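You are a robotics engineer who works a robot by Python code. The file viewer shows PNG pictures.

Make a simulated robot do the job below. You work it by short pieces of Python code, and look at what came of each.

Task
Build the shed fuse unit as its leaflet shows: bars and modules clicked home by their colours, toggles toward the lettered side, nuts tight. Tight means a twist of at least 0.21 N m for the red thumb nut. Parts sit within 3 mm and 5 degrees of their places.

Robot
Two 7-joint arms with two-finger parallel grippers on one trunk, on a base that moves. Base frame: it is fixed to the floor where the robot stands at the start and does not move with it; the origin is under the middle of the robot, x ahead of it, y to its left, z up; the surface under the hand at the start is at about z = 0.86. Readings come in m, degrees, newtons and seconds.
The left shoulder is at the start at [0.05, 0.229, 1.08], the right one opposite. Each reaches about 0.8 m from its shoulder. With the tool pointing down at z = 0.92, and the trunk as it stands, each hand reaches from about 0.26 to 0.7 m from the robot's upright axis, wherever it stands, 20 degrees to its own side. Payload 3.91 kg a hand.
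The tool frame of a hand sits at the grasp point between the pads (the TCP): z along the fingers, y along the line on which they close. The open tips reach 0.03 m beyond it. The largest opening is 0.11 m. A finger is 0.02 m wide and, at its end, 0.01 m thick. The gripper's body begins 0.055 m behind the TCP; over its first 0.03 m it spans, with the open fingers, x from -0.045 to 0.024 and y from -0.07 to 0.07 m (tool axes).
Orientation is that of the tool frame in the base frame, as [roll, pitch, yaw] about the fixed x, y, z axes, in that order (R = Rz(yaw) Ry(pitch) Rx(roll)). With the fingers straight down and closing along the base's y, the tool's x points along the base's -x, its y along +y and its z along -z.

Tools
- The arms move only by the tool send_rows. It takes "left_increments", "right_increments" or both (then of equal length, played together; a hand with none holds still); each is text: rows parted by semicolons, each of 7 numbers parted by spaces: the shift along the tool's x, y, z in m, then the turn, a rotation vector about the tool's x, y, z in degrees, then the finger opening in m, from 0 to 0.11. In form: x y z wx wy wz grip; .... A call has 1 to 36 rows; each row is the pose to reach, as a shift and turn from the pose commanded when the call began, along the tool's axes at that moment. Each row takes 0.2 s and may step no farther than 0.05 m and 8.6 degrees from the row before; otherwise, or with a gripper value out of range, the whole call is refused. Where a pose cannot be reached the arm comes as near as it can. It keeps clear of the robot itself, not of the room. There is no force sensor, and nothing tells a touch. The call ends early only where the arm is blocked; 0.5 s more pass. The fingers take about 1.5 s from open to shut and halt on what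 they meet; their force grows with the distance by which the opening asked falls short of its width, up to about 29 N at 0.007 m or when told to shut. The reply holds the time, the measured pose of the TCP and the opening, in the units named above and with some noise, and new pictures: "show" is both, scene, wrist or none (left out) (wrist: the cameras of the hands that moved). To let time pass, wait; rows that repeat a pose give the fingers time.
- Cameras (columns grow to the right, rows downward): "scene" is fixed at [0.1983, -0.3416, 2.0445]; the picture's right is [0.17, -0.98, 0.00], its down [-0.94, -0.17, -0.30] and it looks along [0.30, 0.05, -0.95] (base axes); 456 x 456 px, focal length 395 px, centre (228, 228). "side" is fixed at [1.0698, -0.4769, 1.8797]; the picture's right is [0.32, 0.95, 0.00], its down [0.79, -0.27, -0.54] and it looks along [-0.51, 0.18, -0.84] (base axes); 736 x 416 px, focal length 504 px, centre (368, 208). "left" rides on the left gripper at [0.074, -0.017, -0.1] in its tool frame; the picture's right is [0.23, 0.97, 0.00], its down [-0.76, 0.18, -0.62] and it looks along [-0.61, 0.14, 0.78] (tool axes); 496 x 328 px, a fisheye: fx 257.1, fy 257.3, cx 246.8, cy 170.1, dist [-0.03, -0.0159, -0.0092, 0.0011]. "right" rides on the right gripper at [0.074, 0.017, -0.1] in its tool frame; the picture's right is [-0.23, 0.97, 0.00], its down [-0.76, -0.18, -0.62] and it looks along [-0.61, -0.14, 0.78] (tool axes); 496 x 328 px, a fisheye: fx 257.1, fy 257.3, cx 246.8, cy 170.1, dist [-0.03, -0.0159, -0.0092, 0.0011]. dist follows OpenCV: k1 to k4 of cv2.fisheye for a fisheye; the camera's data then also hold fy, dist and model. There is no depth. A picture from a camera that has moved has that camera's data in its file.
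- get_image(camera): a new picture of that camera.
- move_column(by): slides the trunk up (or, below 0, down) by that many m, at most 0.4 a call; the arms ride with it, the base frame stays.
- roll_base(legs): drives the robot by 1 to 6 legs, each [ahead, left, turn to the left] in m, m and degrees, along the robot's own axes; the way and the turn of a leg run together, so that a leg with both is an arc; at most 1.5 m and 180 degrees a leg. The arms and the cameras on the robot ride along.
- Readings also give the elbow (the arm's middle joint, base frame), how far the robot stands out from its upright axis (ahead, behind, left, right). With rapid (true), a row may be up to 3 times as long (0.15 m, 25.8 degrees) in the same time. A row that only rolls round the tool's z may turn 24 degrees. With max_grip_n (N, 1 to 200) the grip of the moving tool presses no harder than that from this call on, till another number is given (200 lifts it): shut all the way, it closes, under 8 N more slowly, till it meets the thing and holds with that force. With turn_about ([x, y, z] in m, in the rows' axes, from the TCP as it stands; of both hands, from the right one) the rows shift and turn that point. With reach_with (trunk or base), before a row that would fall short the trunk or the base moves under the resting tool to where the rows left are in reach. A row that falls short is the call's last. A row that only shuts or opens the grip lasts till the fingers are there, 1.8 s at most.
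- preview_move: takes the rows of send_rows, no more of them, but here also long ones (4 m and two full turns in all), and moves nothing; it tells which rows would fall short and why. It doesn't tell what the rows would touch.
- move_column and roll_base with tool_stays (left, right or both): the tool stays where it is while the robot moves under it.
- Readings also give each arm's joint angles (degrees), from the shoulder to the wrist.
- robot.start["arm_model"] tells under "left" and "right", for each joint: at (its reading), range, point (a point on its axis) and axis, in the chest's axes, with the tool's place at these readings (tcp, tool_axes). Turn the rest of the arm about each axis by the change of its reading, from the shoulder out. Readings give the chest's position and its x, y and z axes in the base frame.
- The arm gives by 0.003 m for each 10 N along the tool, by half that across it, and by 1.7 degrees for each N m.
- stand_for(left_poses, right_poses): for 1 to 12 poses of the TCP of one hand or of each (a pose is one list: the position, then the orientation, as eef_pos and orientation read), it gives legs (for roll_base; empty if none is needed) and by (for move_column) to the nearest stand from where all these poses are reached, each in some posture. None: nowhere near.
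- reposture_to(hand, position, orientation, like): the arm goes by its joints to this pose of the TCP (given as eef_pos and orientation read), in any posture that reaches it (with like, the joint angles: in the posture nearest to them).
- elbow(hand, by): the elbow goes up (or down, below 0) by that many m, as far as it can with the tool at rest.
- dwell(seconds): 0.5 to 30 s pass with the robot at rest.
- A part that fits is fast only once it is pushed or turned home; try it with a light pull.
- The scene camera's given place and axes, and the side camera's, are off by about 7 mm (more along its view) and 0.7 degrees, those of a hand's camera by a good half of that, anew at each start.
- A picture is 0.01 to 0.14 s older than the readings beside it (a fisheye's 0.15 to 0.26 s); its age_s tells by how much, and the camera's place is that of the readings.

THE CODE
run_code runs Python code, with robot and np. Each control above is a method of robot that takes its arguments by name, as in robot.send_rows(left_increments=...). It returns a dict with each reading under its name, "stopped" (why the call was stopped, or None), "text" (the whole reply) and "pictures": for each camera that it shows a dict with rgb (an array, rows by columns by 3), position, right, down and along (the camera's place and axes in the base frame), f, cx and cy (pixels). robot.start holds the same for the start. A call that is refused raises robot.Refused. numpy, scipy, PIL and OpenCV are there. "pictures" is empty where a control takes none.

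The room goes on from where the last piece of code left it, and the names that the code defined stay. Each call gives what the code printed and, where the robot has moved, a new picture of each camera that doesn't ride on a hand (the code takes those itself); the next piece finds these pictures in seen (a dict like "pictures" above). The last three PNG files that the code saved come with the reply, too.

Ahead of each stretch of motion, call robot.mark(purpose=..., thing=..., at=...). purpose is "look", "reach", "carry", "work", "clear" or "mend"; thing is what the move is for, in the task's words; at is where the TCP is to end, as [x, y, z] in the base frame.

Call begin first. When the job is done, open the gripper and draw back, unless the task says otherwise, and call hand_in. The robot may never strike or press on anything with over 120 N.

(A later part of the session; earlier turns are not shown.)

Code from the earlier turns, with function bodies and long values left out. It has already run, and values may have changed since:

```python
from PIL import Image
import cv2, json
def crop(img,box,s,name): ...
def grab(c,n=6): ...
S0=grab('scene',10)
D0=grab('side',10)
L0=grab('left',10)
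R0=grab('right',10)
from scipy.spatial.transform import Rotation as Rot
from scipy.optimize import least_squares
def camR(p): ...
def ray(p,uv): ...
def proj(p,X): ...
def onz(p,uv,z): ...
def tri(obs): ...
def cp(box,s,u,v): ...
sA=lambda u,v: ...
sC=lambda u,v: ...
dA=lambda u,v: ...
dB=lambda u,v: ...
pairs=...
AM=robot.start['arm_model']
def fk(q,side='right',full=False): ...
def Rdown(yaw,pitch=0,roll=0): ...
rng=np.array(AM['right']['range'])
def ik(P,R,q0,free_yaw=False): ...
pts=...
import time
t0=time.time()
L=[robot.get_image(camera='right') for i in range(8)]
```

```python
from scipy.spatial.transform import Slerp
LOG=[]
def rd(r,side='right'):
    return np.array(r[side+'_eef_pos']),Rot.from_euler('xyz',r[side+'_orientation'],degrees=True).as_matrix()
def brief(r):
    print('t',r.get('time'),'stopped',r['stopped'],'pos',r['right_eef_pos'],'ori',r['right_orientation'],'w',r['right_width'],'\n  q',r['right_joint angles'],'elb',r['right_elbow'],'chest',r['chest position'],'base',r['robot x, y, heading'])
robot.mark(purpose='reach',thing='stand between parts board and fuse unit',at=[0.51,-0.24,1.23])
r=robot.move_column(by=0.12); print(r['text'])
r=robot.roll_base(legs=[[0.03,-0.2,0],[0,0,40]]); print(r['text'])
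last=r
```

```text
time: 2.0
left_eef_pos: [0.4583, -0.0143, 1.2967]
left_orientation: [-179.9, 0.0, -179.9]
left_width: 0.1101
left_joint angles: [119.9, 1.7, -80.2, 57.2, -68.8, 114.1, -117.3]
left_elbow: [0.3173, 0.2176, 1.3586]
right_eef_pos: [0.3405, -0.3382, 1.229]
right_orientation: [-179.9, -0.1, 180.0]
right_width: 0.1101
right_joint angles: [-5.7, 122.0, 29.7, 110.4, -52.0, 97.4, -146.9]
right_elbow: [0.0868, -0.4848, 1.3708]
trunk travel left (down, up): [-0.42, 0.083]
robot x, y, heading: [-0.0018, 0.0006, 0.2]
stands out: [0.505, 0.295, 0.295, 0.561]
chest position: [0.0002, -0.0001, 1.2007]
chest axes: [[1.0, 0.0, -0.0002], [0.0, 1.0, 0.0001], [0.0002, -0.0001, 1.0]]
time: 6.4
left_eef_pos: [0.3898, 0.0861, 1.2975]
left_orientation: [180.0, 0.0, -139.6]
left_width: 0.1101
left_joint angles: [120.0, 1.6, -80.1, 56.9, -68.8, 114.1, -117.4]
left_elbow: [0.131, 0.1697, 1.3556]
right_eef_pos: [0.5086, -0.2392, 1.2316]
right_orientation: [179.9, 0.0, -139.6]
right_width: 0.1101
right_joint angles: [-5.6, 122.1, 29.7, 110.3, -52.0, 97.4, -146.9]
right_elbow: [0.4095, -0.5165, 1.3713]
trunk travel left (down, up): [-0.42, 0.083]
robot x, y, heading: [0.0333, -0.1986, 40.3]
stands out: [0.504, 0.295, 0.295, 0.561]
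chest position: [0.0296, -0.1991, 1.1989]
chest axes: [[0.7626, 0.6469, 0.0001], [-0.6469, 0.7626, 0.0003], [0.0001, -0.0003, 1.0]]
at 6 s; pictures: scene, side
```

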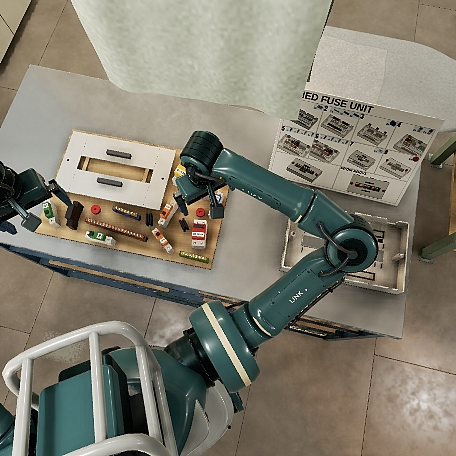

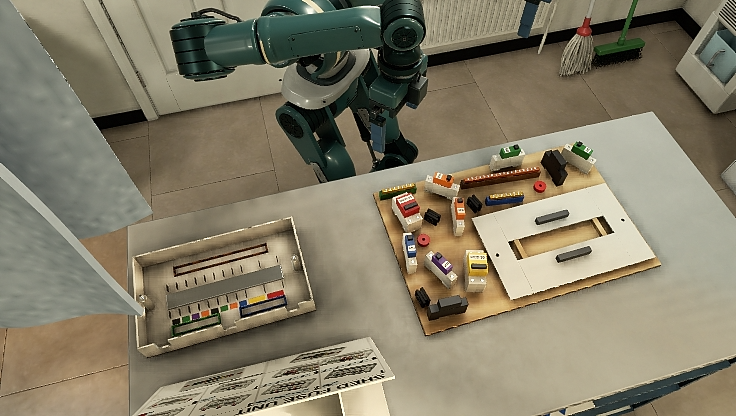

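```python
S1=grab('scene',10); D1=grab('side',10); L1=grab('left',8); R1=grab('right',8)
crop(S1['rgb'],(25,115,250,280),6,'a.png')
crop(L1['rgb'],(0,0,496,260),2.8,'b.png')
crop(R1['rgb'],(0,0,496,260),2.8,'c.png')
BL=onz(S0,sA(62,470),0.875); BR=onz(S0,sA(710,630),0.875)
e=(BR-BL)/np.linalg.norm(BR-BL)
d=ray(S0,sA(945,203))[0]; t=((BR-S0['position'])@e)/(d@e); TR=S0['position']+t*d
d=ray(D0,dB(1398,865))[0]; BL2=onz(D0,dB(1272,660),0.875); t=((BL2-D0['position'])@e)/(d@e); TL=D0['position']+t*d
print(BL,BR,TR,BL2,TL)
print(R1['position'],R1['along'])
```

```text
[ 0.7673 -0.3688  0.875 ] [ 0.729  -0.7882  0.875 ] [ 0.8787 -0.8019  1.1305] [ 0.7504 -0.3661  0.875 ] [ 0.9022 -0.3799  1.1354]
[ 0.4408 -0.2727  1.3308] [ 0.5552  0.283  -0.7821]
at 6 s; pictures: a.png, b.png, c.png
```

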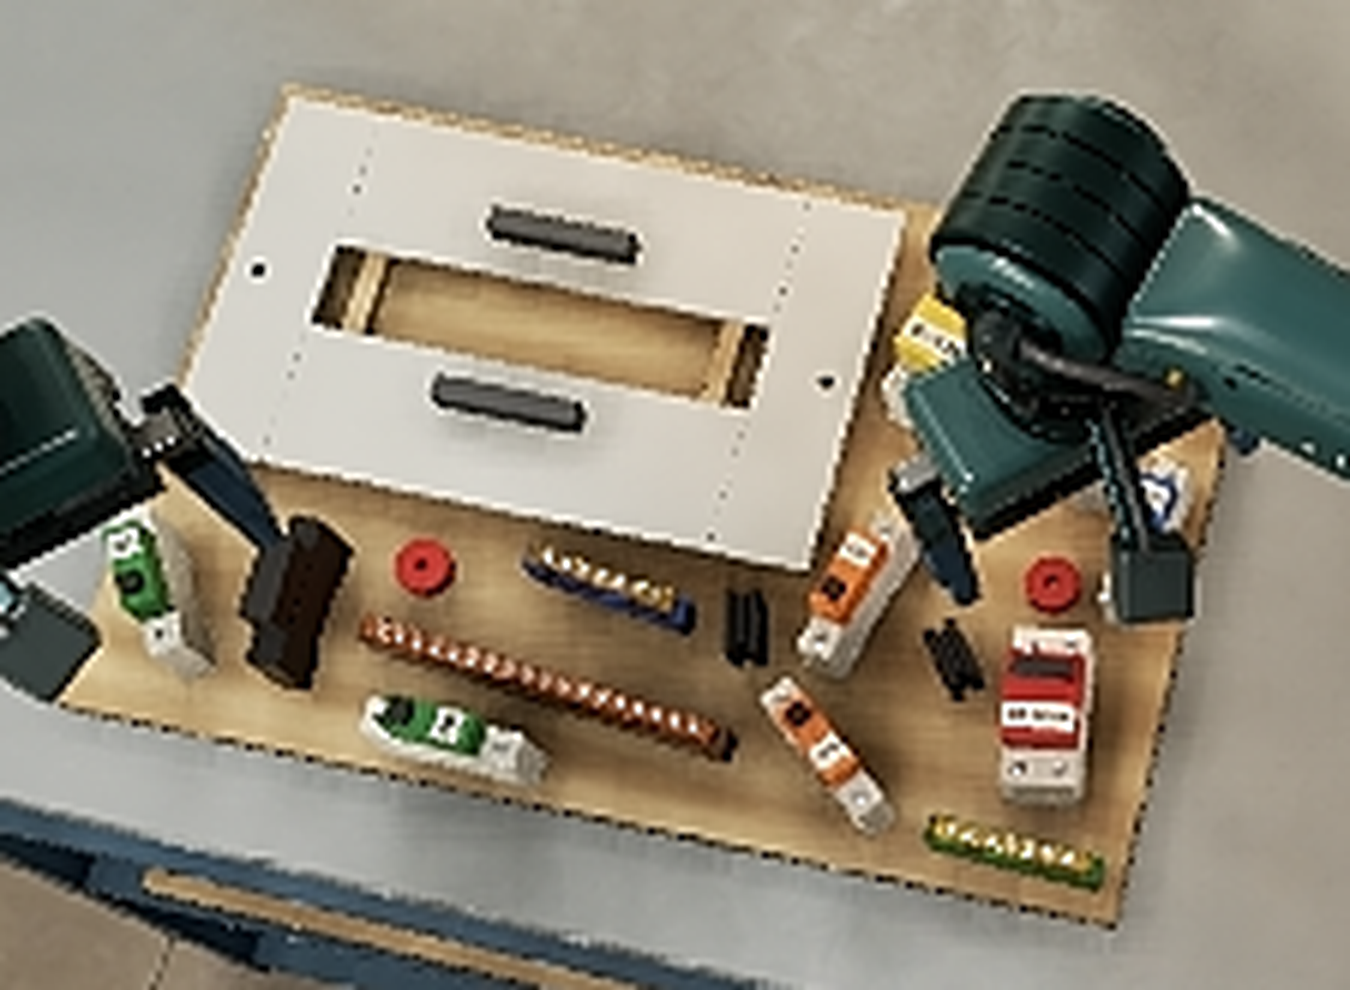

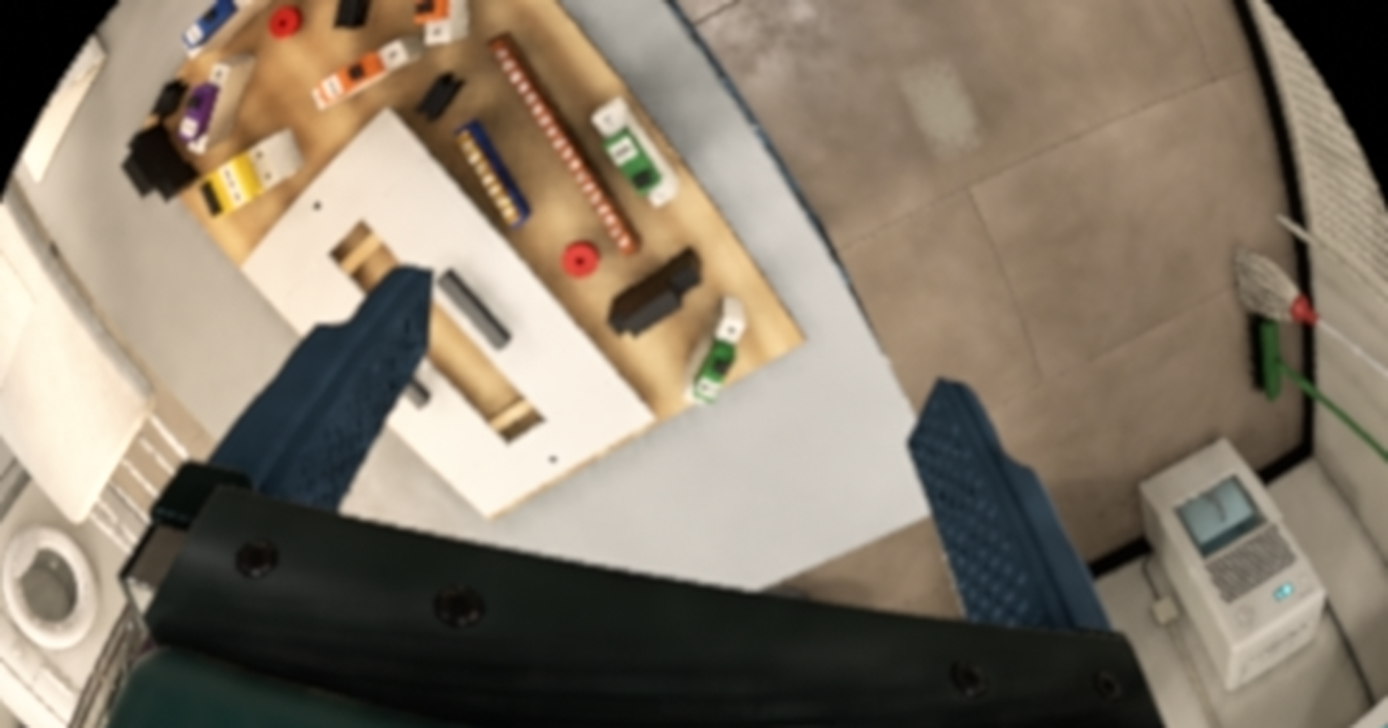

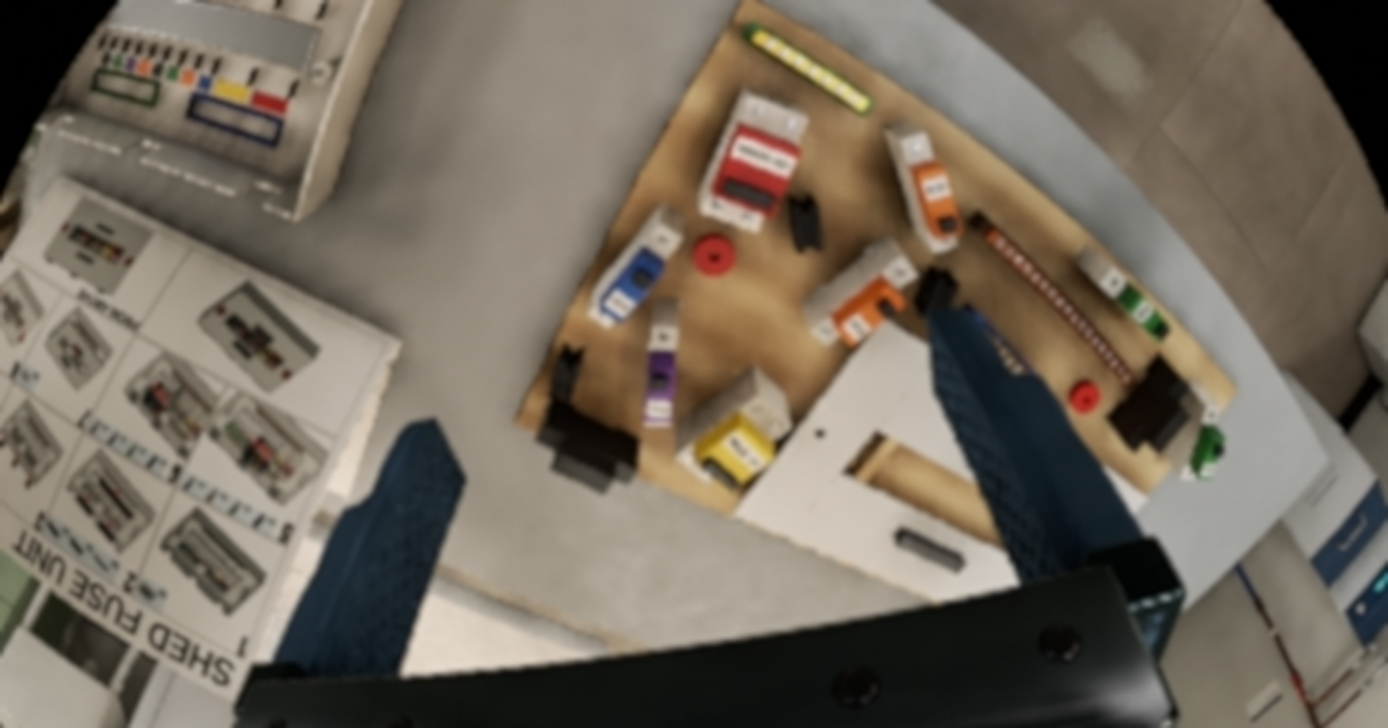

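```python
# pose vector: x y z yaw pitch roll grip   (pitch>0: fingers lean toward tool +x)
def poseR(v): return Rdown(v[3],v[4],v[5])
def trap(t,T,tr):
    t=np.clip(t,0,T); tr=min(tr,T/2); v=1/(T-tr)
    return np.where(t<tr,v*t*t/(2*tr),np.where(t>T-tr,1-v*(T-t)**2/(2*tr),v*(t-tr/2)))
class Arm:
    def __init__(s,side,v):
        s.side=side; s.v=np.array(v,float); s.res=[]
    def W(s,base=None,**k):
        v=np.array(s.v if base is None else base,float)
        for i,n in enumerate(['x','y','z','yaw','pitch','roll','g']):
            if n in k: v[i]=k[n]
            if 'd'+n in k: v[i]+=k['d'+n]
        if 'p' in k: v[:len(k['p'])]=k['p']
        return v
    def traj(s,segs):
        # segs: list of (pose, speed, overlap with the previous segment in s)
        for slow in [1,1.05,1.1,1.2,1.3,1.5,2]:
            t0=0; parts=[]; prev=s.v; end=0
            for sg in segs:
                v=np.array(sg[0],float); sp=sg[1] if len(sg)>1 else 0.22; ov=sg[2] if len(sg)>2 else 0
                d=v-prev; tr=0.4
                T=max(np.linalg.norm(d[:3])/sp,np.linalg.norm(d[3:6])/41,abs(d[6])/0.075)*slow
                T=T+tr if T>tr else max(2*np.sqrt(T*tr),0.2)
                st=max(end-ov,t0) if parts else 0
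                parts.append((st,T,tr,d)); t0=st; end=max(end,st+T); prev=v
            n=max(1,int(np.ceil(end/0.2-0.15))); ts=np.arange(1,n+1)/n*end
            V=s.v+sum(trap(ts-st,T,tr)[:,None]*d for st,T,tr,d in parts)
            A=np.vstack([s.v,V])
            ok=np.max(np.linalg.norm(np.diff(A[:,:3],axis=0),axis=1))<0.0495 and np.max(np.linalg.norm(np.diff(A[:,3:6],axis=0),axis=1))<8.5
            if ok: return V
        raise Exception('no traj')
    def rows(s,V,v0=None):
        v0=s.v if v0 is None else v0
        R0=poseR(v0); out=[]; pw=np.zeros(3)
        for v in V:
            d=R0.T@(v[:3]-v0[:3]); w=Rot.from_matrix(R0.T@poseR(v)).as_rotvec(degrees=True)
            n=np.linalg.norm(w)
            if n>1e-6:
                w2=w*(n-360)/n
                if np.linalg.norm(w2-pw)<np.linalg.norm(w-pw): w=w2
            pw=w
            out.append('%.5f %.5f %.5f %.3f %.3f %.3f %.4f'%(*d,*w,np.clip(v[6],0,0.11)))
        return '; '.join(out)
    def preview(s,segs):
        V=s.traj(segs); n=len(V)
        if n>36: V=V[np.round(np.linspace(0,n-1,36)).astype(int)]
        t=robot.preview_move(**{s.side+'_increments':s.rows(V)})['text']; print(n,'rows:',t); return t
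    def send(s,V,quiet=False,**kw):
        global last
        r=robot.send_rows(**{s.side+'_increments':s.rows(V)},**kw); last=r
        s.v=np.array(V[-1]); p,R=rd(r,s.side)
        e=p-s.v[:3]; er=Rot.from_matrix(R@poseR(s.v).T).as_rotvec(degrees=True)
        s.e=e; s.er=er; LOG.append((s.side,s.v.copy(),r))
        if not quiet: print('t',r['time'],'cmd',np.round(s.v,4),'err mm',np.round(e*1000,1),'deg',np.round(er,2),'w',r[s.side+'_width'],'\n   q',r[s.side+'_joint angles'],'elb',r[s.side+'_elbow'],'chest z',r['chest position'][2])
        if r['stopped']: print('STOPPED',r['stopped'],r['text'])
        return r
    def go(s,segs,**kw):
        V=s.traj(segs)
        for ch in np.array_split(V,int(np.ceil(len(V)/36))):
            r=s.send(ch,**kw)
            if r['stopped']: break
        return r
A=Arm('right',[0.5084,-0.2388,1.2310,220.35,0,0,0.11])
print(poseR(A.W(yaw=175,pitch=-30)))
tgt=A.W(p=[0.714,-0.59,1.075],yaw=175,pitch=-30)
A.preview([(tgt,)])
```

```text
[[-0.8627  0.0872  0.4981]
 [ 0.0755  0.9962 -0.0436]
 [-0.5     0.     -0.866 ]]
12 rows: every row is in reach
at 6 s; pictures: scene, side
```

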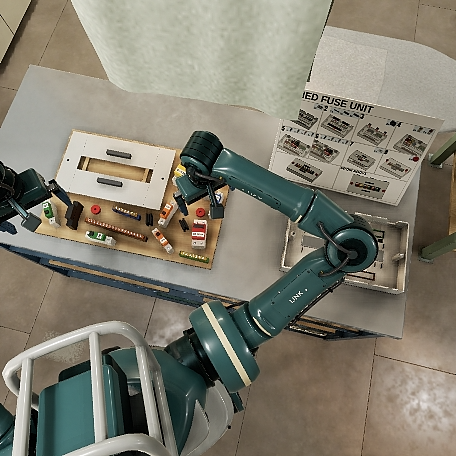

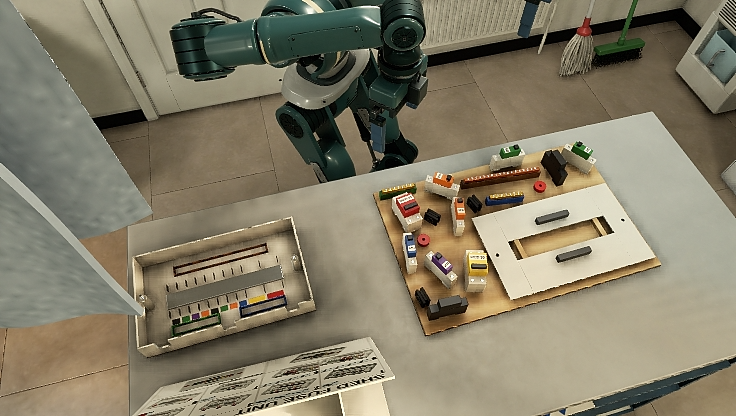

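```python
robot.mark(purpose='look',thing='leaflet',at=list(tgt[:3]))
r=A.go([(tgt,)])
R2=grab('right',12); R2['cmd']=A.v.copy()
def rectify(p,O,ex,ey,w,h,s,interp=cv2.INTER_CUBIC):
    u,v=np.meshgrid((np.arange(int(w*s))+.5)/s,(np.arange(int(h*s))+.5)/s)
    X=np.array(O)+u[...,None]*np.array(ex)+v[...,None]*np.array(ey)
    uv=proj(p,X).astype(np.float32)
    return cv2.remap(p['rgb'],uv[...,0],uv[...,1],interp)
ex=np.array([-0.085,-0.996,0]); up=np.array([0.498,-0.043,0.866])
im=rectify(R2,np.array([0.755,-0.36,0.86])+0.32*up,ex,-up,0.45,0.32,3500)
Image.fromarray(im).save('a.png')
crop(R2['rgb'],(0,0,496,260),2.8,'b.png')
```

```text
t 9.7 cmd [  0.714  -0.59    1.075 175.    -30.      0.      0.11 ] err mm [ 1.1 -0.6  0.3] deg [0.  0.  0.1] w 0.1101 
   q [57.3, 117.0, -68.6, 86.6, -85.4, 54.3, -159.5] elb [0.3255, -0.6234, 1.2726] chest z 1.1991
at 10 s; pictures: scene, side, a.png, b.png
```

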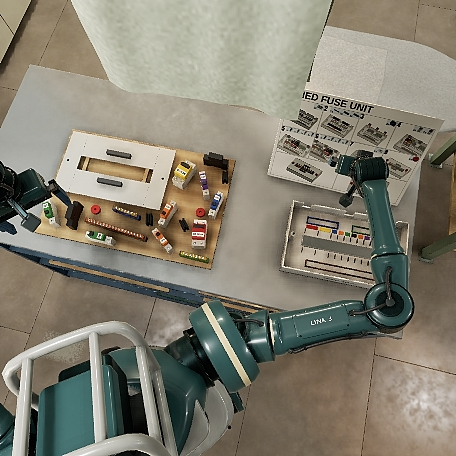

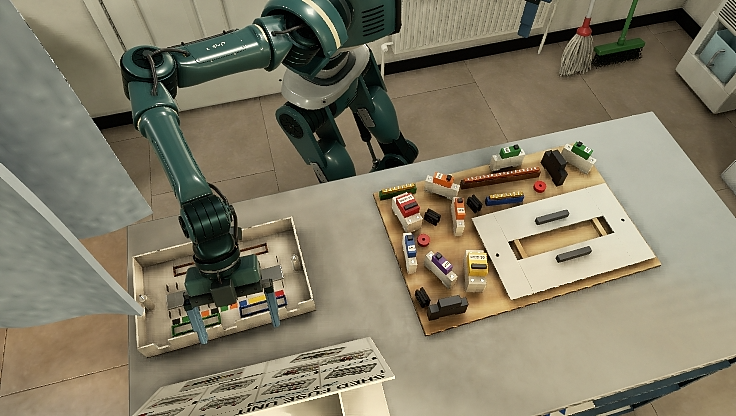

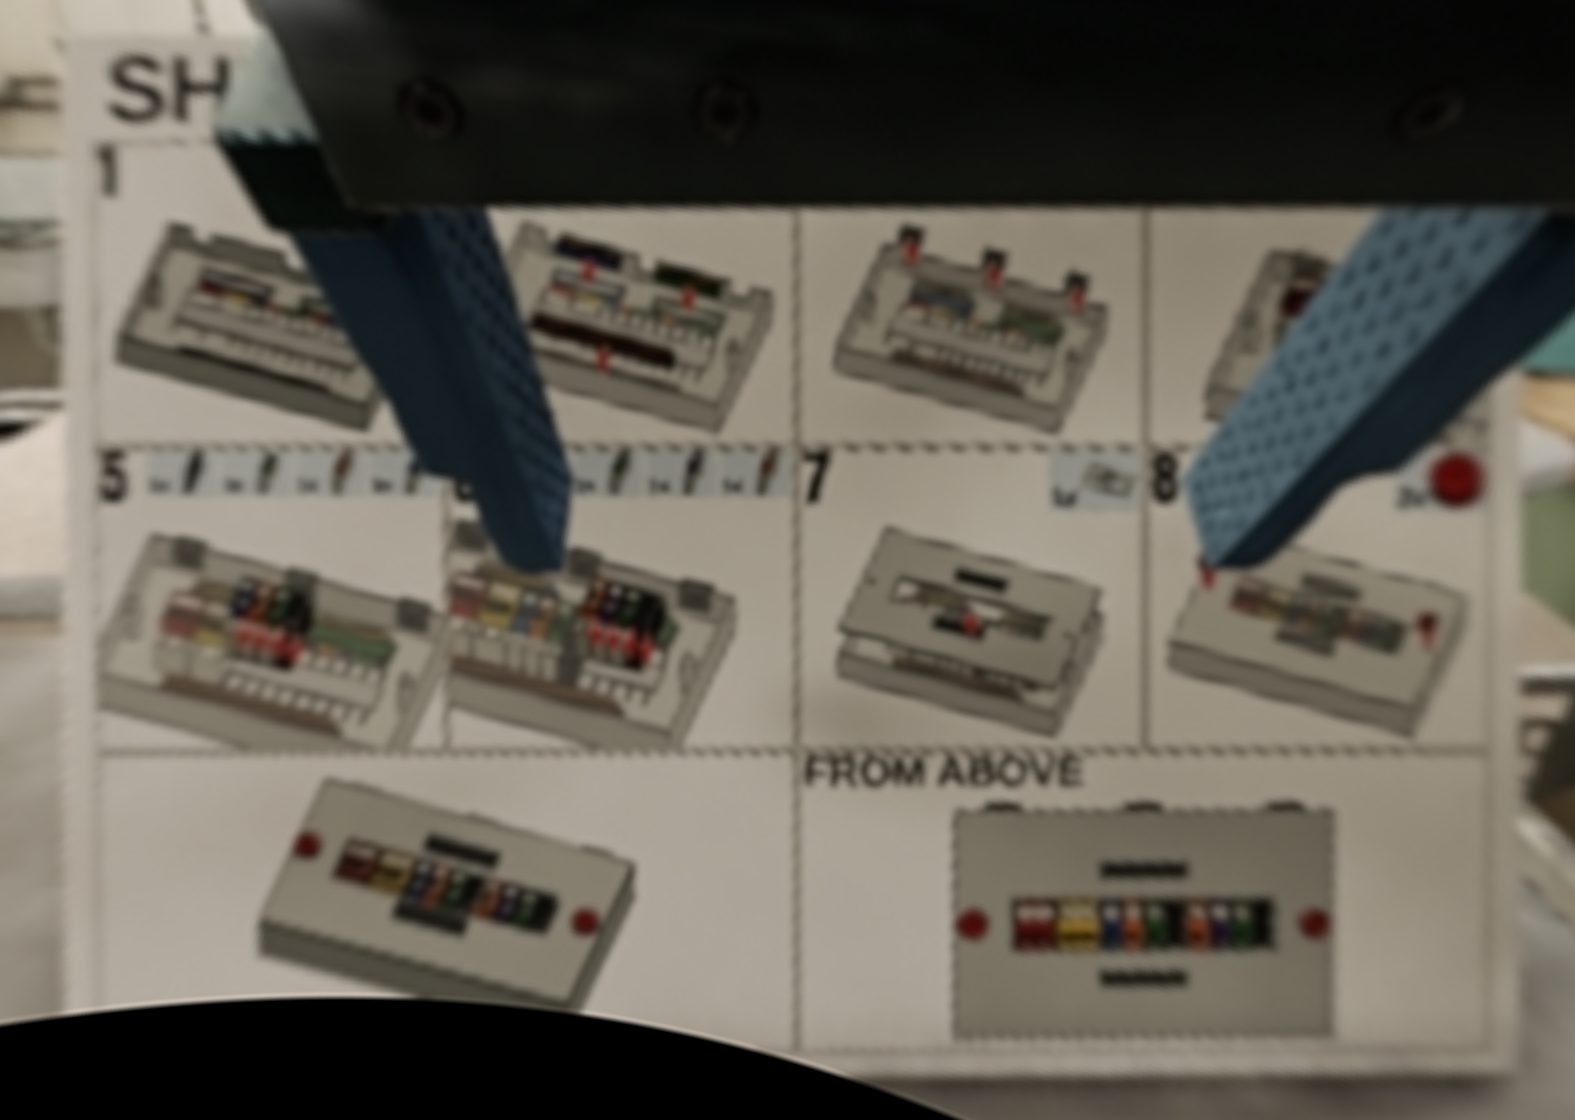

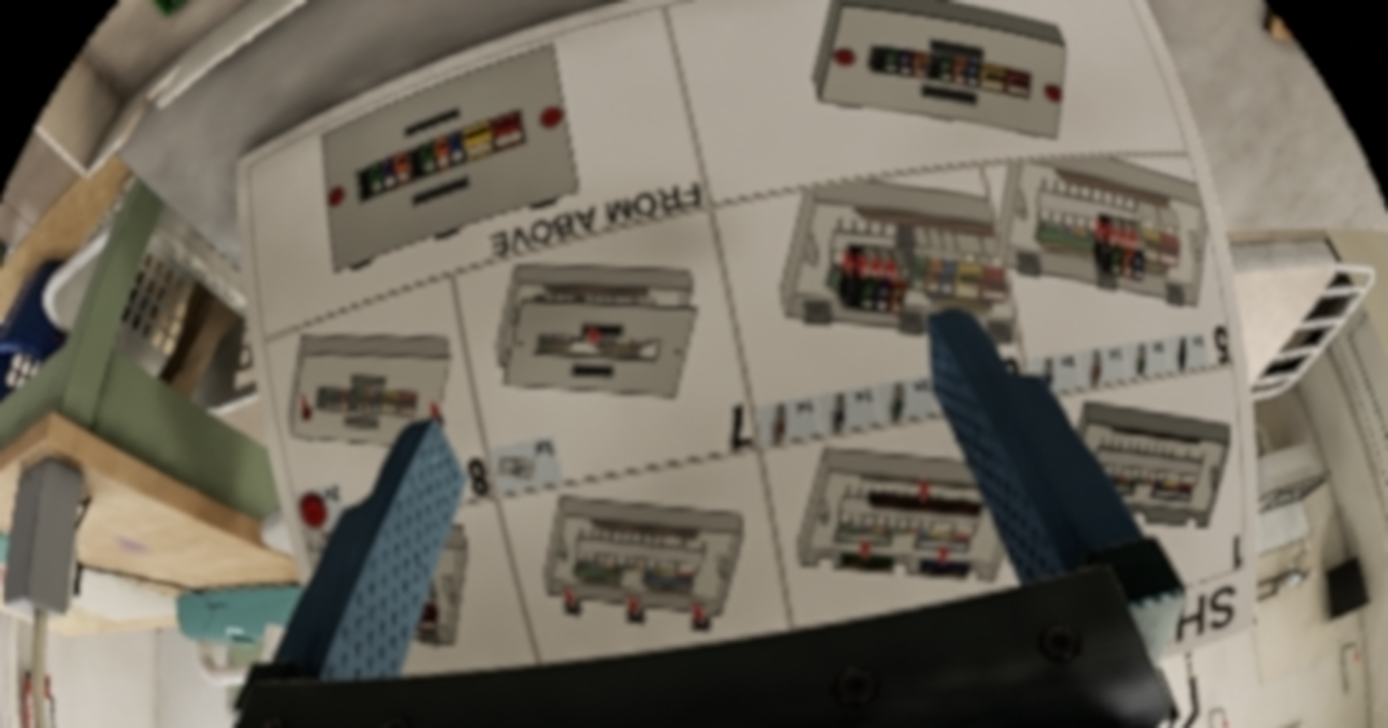

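```python
S2=grab('scene',8); D2=grab('side',8)
tgt=A.W(p=[0.535,-0.53,1.03],yaw=88,pitch=0)
A.preview([(tgt,)])
robot.mark(purpose='look',thing='fuse unit housing, on the way to the green bar',at=list(tgt[:3]))
r=A.go([(tgt,)])
def snap(n=10):
    p=grab('right',n); p['cmd']=A.v.copy(); p['r']=last; return p
R3=snap(12)
crop(R3['rgb'],(80,0,420,240),4.5,'a.png')
```

```text
14 rows: every row is in reach
t 12.8 cmd [ 0.535 -0.53   1.03  88.     0.     0.     0.11 ] err mm [1.6 0.9 0.5] deg [-0.1  0.1 -0.3] w 0.1101 
   q [52.3, 130.4, -72.3, 113.1, -72.5, 70.0, -64.1] elb [0.2678, -0.6246, 1.3192] chest z 1.1989
at 13 s; pictures: scene, side, a.png
```

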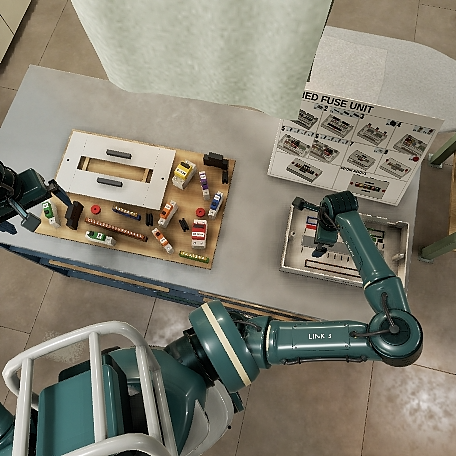

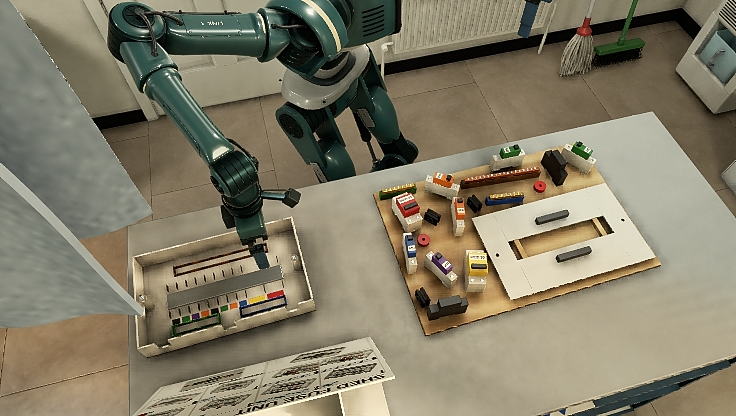

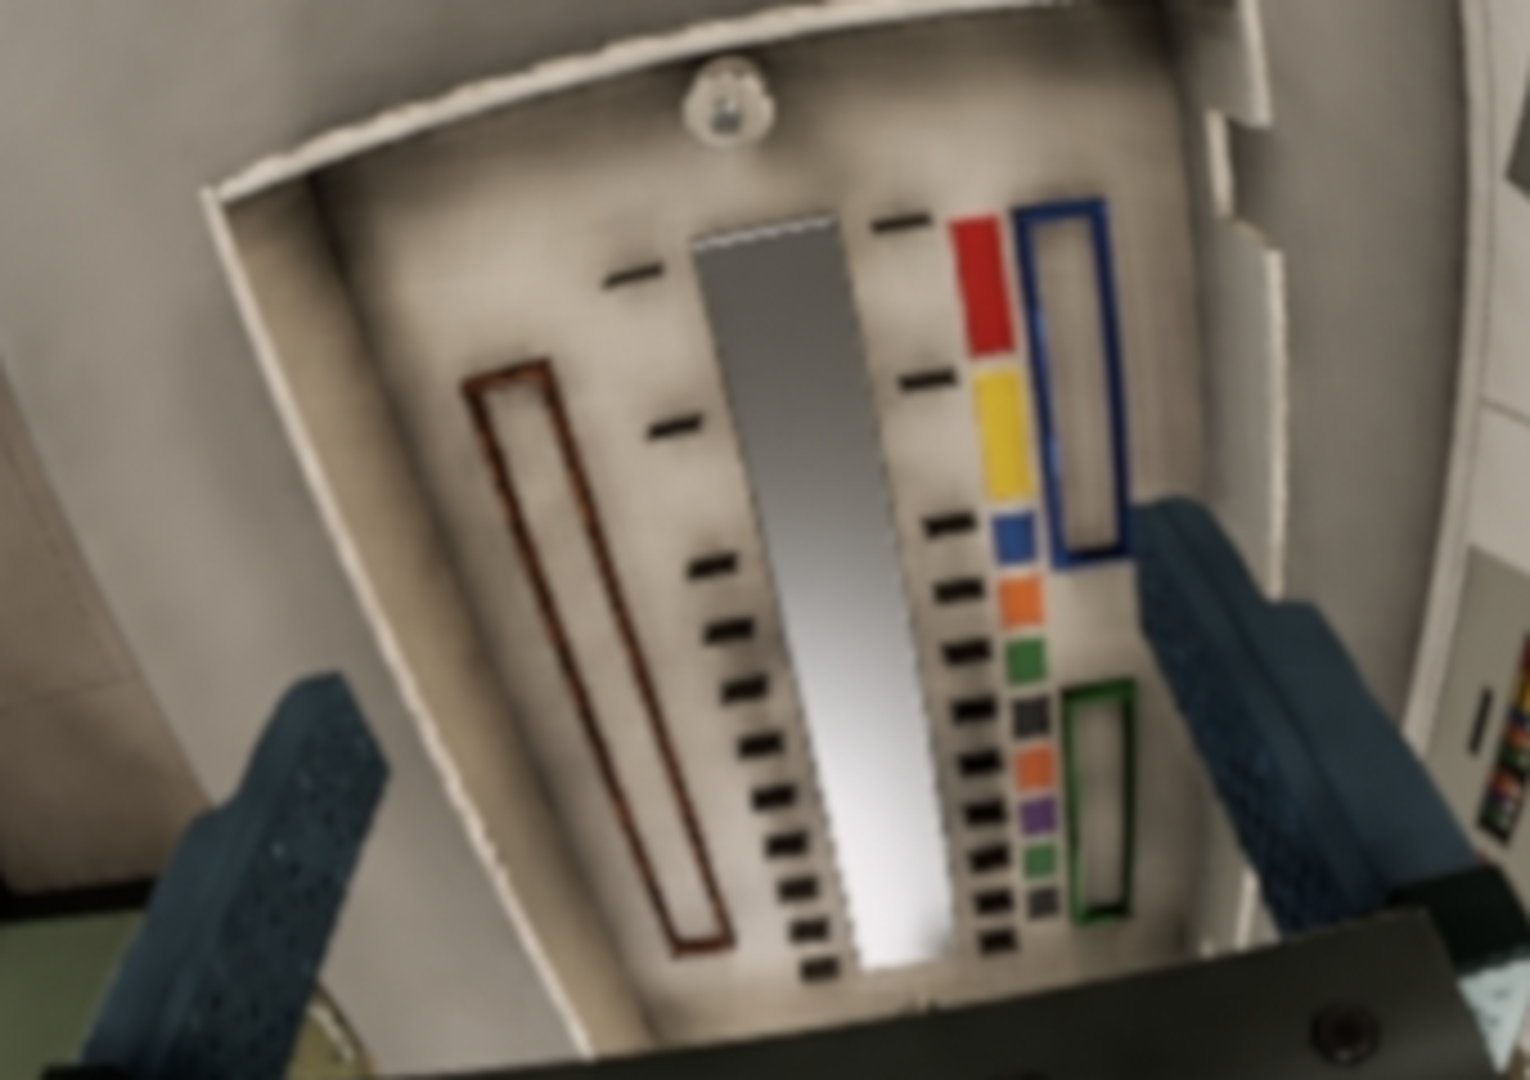

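```python
import pickle
rA=lambda u,v: cp((80,0),4.5,u,v)
w28=lambda u,v: cp((0,0),2.8,u,v)
w25=lambda u,v: cp((0,0),2.5,u,v)
def sheet(items,name,half=14,s=9,cols=6):
    # items: (pic, uv, label)
    T=[]
    for p,uv,lab in items:
        n=2*half*s; g=(np.arange(n)+.5)/s-half
        mx,my=np.meshgrid(uv[0]+g,uv[1]+g)
        t=cv2.remap(p['rgb'],mx.astype(np.float32),my.astype(np.float32),cv2.INTER_CUBIC).copy()
        c=n//2
        for a,b in [((c-12,c),(c-3,c)),((c+3,c),(c+12,c)),((c,c-12),(c,c-3)),((c,c+3),(c,c+12))]: cv2.line(t,a,b,(0,255,255),1)
        cv2.putText(t,lab,(3,14),cv2.FONT_HERSHEY_SIMPLEX,0.5,(255,0,255),1); T.append(t)
    while len(T)%cols: T.append(np.zeros_like(T[0]))
    Image.fromarray(np.vstack([np.hstack(T[i:i+cols]) for i in range(0,len(T),cols)])).save(name)
def blob(p,uv,rad,mode='col'):
    # centroid of the blob at uv whose colour differs from its surroundings
    s=6; uv=np.array(uv,float)
    for it in range(3):
        g=(np.arange(int(2*rad*s))+.5)/s-rad; mx,my=np.meshgrid(uv[0]+g,uv[1]+g)
        t=cv2.remap(p['rgb'],mx.astype(np.float32),my.astype(np.float32),cv2.INTER_CUBIC).astype(float)
        n=len(g)//2; c=t[n-3:n+3,n-3:n+3].mean((0,1))
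        d=np.linalg.norm(t-c,axis=2); thr=0.5*np.percentile(d,70)
        m=(d<thr).astype(np.uint8); _,lab=cv2.connectedComponents(m,connectivity=4)
        if lab[n,n]==0: return uv
        m=lab==lab[n,n]; uv=np.array([mx[m].mean(),my[m].mean()])
    return uv
obs={}
def add(name,view,uv): obs.setdefault(name,{})[view]=np.array(uv,float)
V={'S':S1,'S0':S0,'D':D0,'L0':L0,'L1':L1,'R0':R0,'R1':R1,'R2':R2,'R3':R3}
pn=['p0','p1','p2','p3','p4','p5','p6','p7','p8','p9']
r3=[(982,286),(1001,436),(1014,538),(1021,601),(1026,660),(1031,716),(1035,768),(1038,816),(1040,860),(1042,902)]
s0=[(285,738),(349,749),(398,758),(431,765),(463,771),(495,778),(528,784),(560,790),(593,797),(626,803)]
d0=[(803,448),(710,473),(641,492),(594,505),(546,517),(499,530),(451,544),(403,557),(355,570),(305,582)]
r1=[(270,104),(232,93),(205,83),(189,78),(173,74),(158,71),(145,67),(131,64),(119,61),(107,58)]
it=[]
for i,n in enumerate(pn):
    big=i<2
    add(n,'R3',blob(R3,rA(*r3[i]),22 if big else 10)); add(n,'S0',blob(S0,sA(*s0[i]),8 if big else 4.5)); add(n,'D',blob(D0,dB(*d0[i]),11 if big else 6))
    if i<5: add(n,'R1',blob(R1,w28(*r1[i]),8 if big else 4))
for n,d in {'holeR':{'S':sC(826,381),'D':dA(662,650),'L0':w25(513,377),'L1':w28(317,205),'R1':w28(820,433)},
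            'holeL':{'S':sC(258,270),'D':dA(1288,474),'L1':w28(553,459)},
            'nutR':{'S0':sC(1052,581),'D':dA(293,571),'L1':w28(284,22),'R1':w28(714,257)},
            'nutL':{'S':sC(421,565),'D':dA(877,302),'L0':w25(806,273),'L1':w28(580,261),'R1':w28(1086,398)}}.items():
    for v,uv in d.items(): add(n,v,blob(V[v],uv,3))
for n,d in {'bNR':{'S':sC(1115,924),'D':dA(41,342),'L0':w25(295,10),'R0':w25(797,234)},
            'bNL':{'S0':sC(60,706),'L0':w25(1028,218),'L1':w28(806,340),'R1':w28(1238,392)},
            'bFR':{'S0':sC(1265,272),'D':dA(303,1052),'R1':w28(516,420)},
            'cNR':{'S':sC(810,568),'D':dA(535,465),'L0':w25(518,250),'L1':w28(389,109)},
            'cFR':{'S':sC(905,215),'D':dA(730,873),'L0':w25(475,470),'L1':w28(243,267),'R1':w28(736,516)},
            'cNL':{'D':dA(1203,290),'L0':w25(948,370),'L1':w28(655,420)},
            'cFL':{'S':sC(290,99),'D':dA(1452,660),'L1':w28(488,517)},
            'hNL':{'S0':sA(127,947),'D':dB(886,57),'R3':rA(203,188),'R0':w25(487,345)},
            'hNR':{'S0':sA(747,1063),'D':dB(87,261),'R0':w25(121,467)},
            'hFL':{'S0':sA(192,602),'D':dB(991,471),'R1':w28(297,220)},
            'hFR':{'S0':sA(770,714),'D':dB(112,720),'R2':w28(83,173)},
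            'tabNR':{'S':np.array([402.3,338]),'D':dB(63,103),'R0':w25(74,320)},
            'tabNL':{'D':np.array([652,111.5]),'L0':w25(1184,289),'L1':w28(930,515),'R1':w28(1329,460)},
            'leafBR':{'S0':sA(710,630),'D':dB(232,912),'R2':w28(240,160),'R1':w28(63,177)},
            'leafBL':{'S0':sA(62,470),'D':dB(1272,660),'R1':w28(402,345),'L0':w25(186,377)},
            }.items():
    for v,uv in d.items(): add(n,v,uv)
al=[(V[v],uv,n+' '+v) for n,d in obs.items() for v,uv in d.items()]
print(len(al))
sheet(al[:54],'a.png',half=10,s=8,cols=9); sheet(al[54:],'b.png',half=10,s=8,cols=9)
```

```text
106
at 13 s; pictures: a.png, b.png
```

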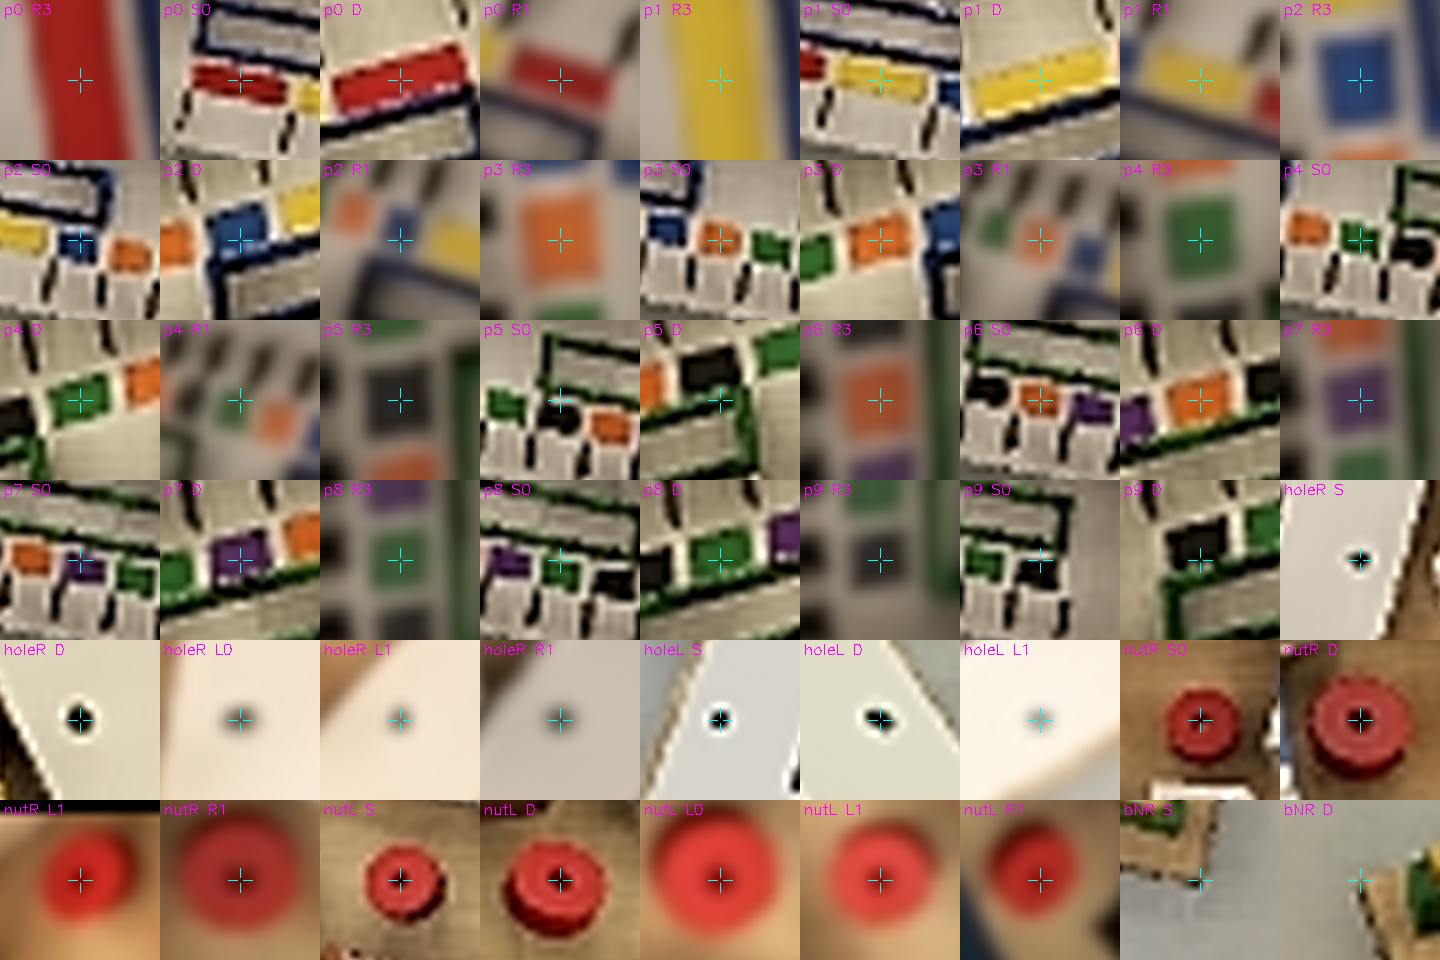

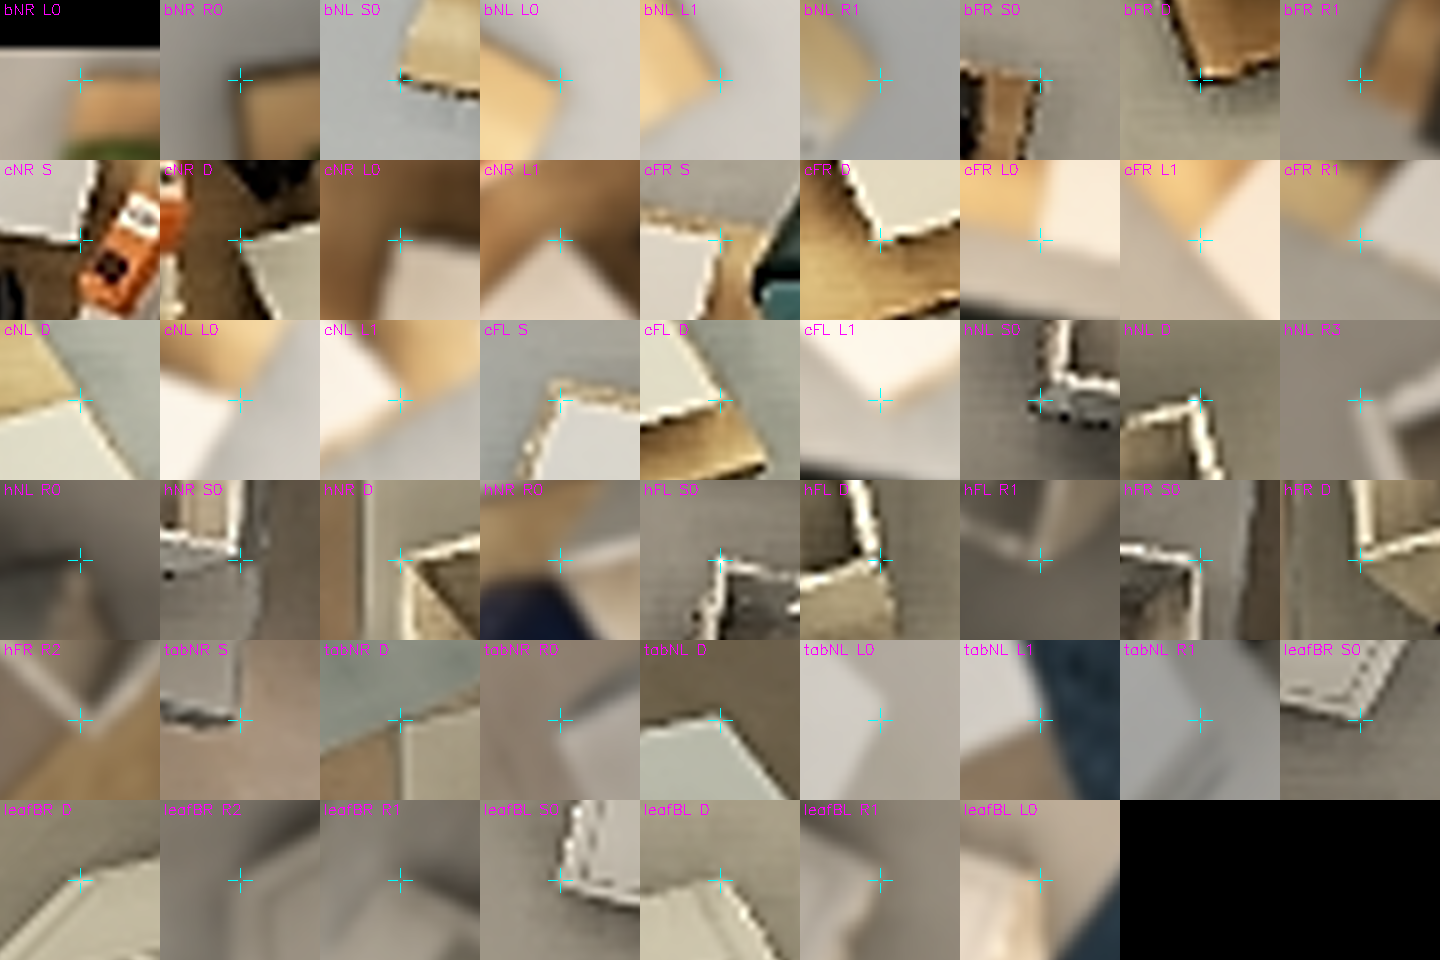

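```python
def nudge(n,v,du,dv): obs[n][v]=obs[n][v]+np.array([du,dv])/8
for n,v in [('p5','D'),('p5','S0'),('p9','S0'),('p9','D'),('p2','D'),('p7','S0'),('p7','D'),('nutR','L1'),('nutL','R1'),('tabNL','L1'),('tabNL','R1'),('leafBR','R1'),('leafBR','R2'),('leafBL','L0'),('leafBL','R1'),('p2','S0')]: obs[n].pop(v)
obs.pop('leafBR'); obs.pop('leafBL')
nudge('hNL','S0',11,-13); nudge('hNR','S0',0,-6); nudge('hFL','R1',-5,0); nudge('hFR','R2',11,20); nudge('tabNR','R0',-6,17); nudge('tabNL','L0',5,-18); nudge('cFL','L1',2,10); nudge('tabNL','D',0,-5); nudge('bNR','D',-2,6);nudge('tabNR','D',2,3); nudge('cNL','L0',-5,-8); nudge('hNL','R0',0,-3);nudge('cNR','S',3,5);nudge('cFR','L0',-3,10)
HE0={'right':(np.array([0.074,0.017,-0.1]),None),'left':(np.array([0.074,-0.017,-0.1]),None)}
# nominal camera-in-tool from picture data and tool readings
def camtool(p,r,side):
    P,R=rd(r,side); return R.T@(p['position']-P), camR(p)@R
print(camtool(R3,R3['r'],'right'),camtool(R0,robot.start,'right'),camtool(L0,robot.start,'left'))
def pert(p,d):
    # d: shift (camera axes, m) and turn (camera axes, rad)
    q=dict(p); C=camR(p); q['position']=p['position']+C.T@d[:3]
    C2=Rot.from_rotvec(d[3:]).as_matrix().T@C; q['right'],q['down'],q['along']=C2; return q
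def camof(v): return {'S':'S','D':'D','L':'L','R':'R'}[v[0]]
def BA(obs,V,extra=None,sig=lambda n,v:0.25 if n[0]=='p' or n[:3] in('hol','nut') else 0.6):
    names=[n for n in obs if len(obs[n])>=2]; hv=[v for v in V if v[0] in 'LR']
    X0=np.array([tri([(V[v],uv) for v,uv in obs[n].items()])[0] for n in names])
    def unpack(x):
        cal={c:x[6*i:6*i+6] for i,c in enumerate('SDLR')}
        dv={v:x[24+6*i:30+6*i] for i,v in enumerate(hv)}
        X=dict(zip(names,x[24+6*len(hv):].reshape(-1,3)))
        C={v:pert(V[v],cal[v[0]]+dv.get(v,0)) for v in V}
        return cal,dv,X,C
    def f(x):
        cal,dv,X,C=unpack(x); r=[]
        for v in V:
            nn=[n for n in names if v in obs[n]]
            if nn: r.append(((proj(C[v],[X[n] for n in nn])-[obs[n][v] for n in nn])/np.array([sig(n,v) for n in nn])[:,None]).ravel())
        for c in 'SD': r.append(cal[c]/np.array([.005,.005,.012,.009,.009,.009]))
        for c in 'LR': r.append(cal[c]/np.array([.003,.003,.005,.006,.006,.006]))
        for v in hv: r.append(dv[v]/np.array([.0008]*3+[.0015]*3))
        if extra: r.append(extra(cal,X,C))
        return np.concatenate(r)
    s=least_squares(f,np.r_[np.zeros(24+6*len(hv)),X0.ravel()],loss='soft_l1',x_scale=0.001)
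    cov=np.linalg.inv(s.jac.T@s.jac)
    return unpack(s.x)+(s,np.sqrt(np.diag(cov)))
def extra(cal,X,C):
    z=[X[n][2] for n in pn if n in X]; z2=[X[n][2] for n in ['holeR','holeL','cNR','cFR','cNL','cFL']]; z3=[X[n][2] for n in ['bNR','bNL','bFR']];z4=[X[n][2] for n in ['hNR','hNL','hFR','hFL']]
    return np.r_[(z-np.mean(z))/0.0001,(z2-np.mean(z2))/0.0004,(z3-np.mean(z3))/0.001,(z4-np.mean(z4))/0.0005,(X['nutL'][2]-X['nutR'][2])/0.0003,(X['tabNL'][2]-X['tabNR'][2])/0.001]
cal,dv,X,C,s,sd=BA(obs,V,extra)
print('rms',np.sqrt(np.mean(s.fun**2)))
for i,c in enumerate('SDLR'): print(c,np.round(cal[c][:3]*1000,1),np.round(np.degrees(cal[c][3:]),2),'sd',np.round(sd[6*i:6*i+3]*1000,1),np.round(np.degrees(sd[6*i+3:6*i+6]),2))
for v in dv: print(v,np.round(dv[v][:3]*1000,1),np.round(np.degrees(dv[v][3:]),2))
for n in X: print(n,X[n],{v:tuple(np.round(proj(C[v],X[n])-uv,1).tolist()) for v,uv in obs[n].items()})
```

```text
(array([ 0.0748,  0.0162, -0.1014]), array([[-0.2259,  0.9741, -0.0019],
       [-0.7617, -0.1779, -0.6232],
       [-0.6074, -0.1392,  0.7821]])) (array([ 0.0729,  0.0174, -0.1012]), array([[-0.2281,  0.9736, -0.0013],
       [-0.7606, -0.179 , -0.624 ],
       [-0.6078, -0.1413,  0.7814]])) (array([ 0.0742, -0.0163, -0.0987]), array([[ 0.2269,  0.974 , -0.0004],
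       [-0.7608,  0.177 , -0.6244],
       [-0.608 ,  0.1419,  0.7811]]))
rms 2.256274563753063
S [-0.2  1.   6.1] [-0.6  -0.16  0.37] sd [3.9 4.5 4.5] [0.22 0.18 0.17]
D [-0.3 -0.6  1. ] [ 0.01 -0.13  0.19] sd [3.4 4.1 4.9] [0.22 0.17 0.16]
L [ 1.3 10.3 -5.7] [-0.02  0.02 -0.03] sd [2.  3.4 3.5] [0.24 0.21 0.17]
R [  3.5  -0.1 -13.9] [-0.03 -0.28  0.2 ] sd [2.1 2.3 3.3] [0.23 0.25 0.19]
L0 [0.1 0.1 0.1] [-0.01  0.01  0.03]
L1 [-0.   0.1 -0.2] [ 0.01 -0.01 -0.03]
R0 [-0.8  0.1 -0.4] [-0.   -0.09  0.07]
R1 [0.2 0.2 0.7] [-0.01 -0.04 -0.  ]
R2 [ 0.3 -3.2 -0.2] [0.03 0.   0.05]
R3 [ 0.3  0.6 -0.1] [-0.02  0.34 -0.35]
p0 [ 0.5963 -0.5285  0.8754] {'R3': (-0.2, 0.2), 'S0': (0.0, -0.1), 'D': (0.1, 0.5), 'R1': (0.2, 0.1)}
p1 [ 0.5941 -0.5679  0.8754] {'R3': (-0.2, 0.0), 'S0': (0.0, -0.4), 'D': (0.4, 0.6), 'R1': (-0.2, -0.1)}
p2 [ 0.5929 -0.5982  0.8754] {'R3': (0.2, 0.0), 'R1': (0.1, -1.5)}
p3 [ 0.5912 -0.6181  0.8754] {'R3': (0.0, -0.0), 'S0': (-0.0, -0.0), 'D': (-0.1, 0.0), 'R1': (0.1, -0.1)}
p4 [ 0.5898 -0.6379  0.8754] {'R3': (-0.0, -0.1), 'S0': (0.0, 0.2), 'D': (-0.1, -0.3), 'R1': (-0.8, 0.8)}
p6 [ 0.5887 -0.6775  0.8754] {'R3': (0.1, 0.0), 'S0': (-0.1, 0.1), 'D': (-0.0, -0.2)}
p8 [ 0.5885 -0.7175  0.8754] {'R3': (1.8, -0.1), 'S0': (0.3, 1.4), 'D': (0.1, -0.6)}
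holeR [ 0.6703 -0.0439  0.8904] {'S': (-0.1, 0.0), 'D': (-0.2, -0.1), 'L0': (0.1, 0.1), 'L1': (-0.0, 0.1), 'R1': (-0.0, -0.1)}
holeL [0.6826 0.2698 0.8904] {'S': (0.1, 0.1), 'D': (0.0, 0.0), 'L1': (0.0, 0.1)}
nutR [ 0.5808 -0.1827  0.8913] {'S0': (0.4, 0.2), 'D': (-0.0, -0.0), 'R1': (0.1, 0.3)}
nutL [0.5354 0.1393 0.8913] {'S': (-0.0, -0.1), 'D': (0.1, 0.0), 'L0': (-0.1, -0.1), 'L1': (0.0, -0.0)}
bNR [ 0.415  -0.2452  0.871 ] {'S': (0.1, 0.1), 'D': (0.0, 0.3), 'L0': (-0.2, -0.2), 'R0': (0.3, 0.0)}
bNL [0.4355 0.3119 0.8714] {'S0': (-0.5, -0.1), 'L0': (-0.1, 0.1), 'L1': (0.2, 0.0), 'R1': (-1.4, -0.7)}
bFR [ 0.7807 -0.2588  0.8708] {'S0': (-0.4, 0.3), 'D': (-0.2, -0.1), 'R1': (-0.2, 0.7)}
cNR [ 0.5657 -0.056   0.8905] {'S': (-1.2, -0.2), 'D': (-0.0, 0.5), 'L0': (0.1, -0.2), 'L1': (-0.2, -0.4)}
cFR [ 0.7735 -0.0642  0.8905] {'S': (-0.1, -0.1), 'D': (0.1, -0.2), 'L0': (0.5, -0.7), 'L1': (-0.5, 0.6), 'R1': (-0.9, -0.5)}
cNL [0.5792 0.2912 0.8904] {'D': (-0.2, 0.1), 'L0': (0.0, 1.1), 'L1': (0.4, -0.4)}
cFL [0.7871 0.2829 0.8904] {'S': (0.1, -0.3), 'D': (0.3, -0.3), 'L1': (-0.1, -1.0)}
hNL [ 0.4473 -0.445   0.9227] {'S0': (-1.1, -1.6), 'D': (1.4, 0.2), 'R3': (-0.7, 0.2), 'R0': (-2.2, 18.3)}
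hNR [ 0.4349 -0.7956  0.9232] {'S0': (-0.3, -0.7), 'D': (-0.2, 0.1), 'R0': (-0.4, -0.5)}
hFL [ 0.6529 -0.4569  0.9232] {'S0': (0.2, 0.2), 'D': (-0.3, 0.3), 'R1': (1.0, 0.0)}
hFR [ 0.6414 -0.8028  0.9233] {'S0': (0.5, -0.3), 'D': (-0.2, 0.2), 'R2': (0.1, -1.2)}
tabNR [ 0.3118 -0.8176  0.8705] {'S': (-0.5, -0.6), 'D': (-0.7, 0.1), 'R0': (-0.0, -0.6)}
tabNL [0.4028 0.5634 0.8703] {'D': (-0.2, -0.3), 'L0': (-0.0, 0.4)}
at 13 s; pictures: none, as the robot has not moved
```

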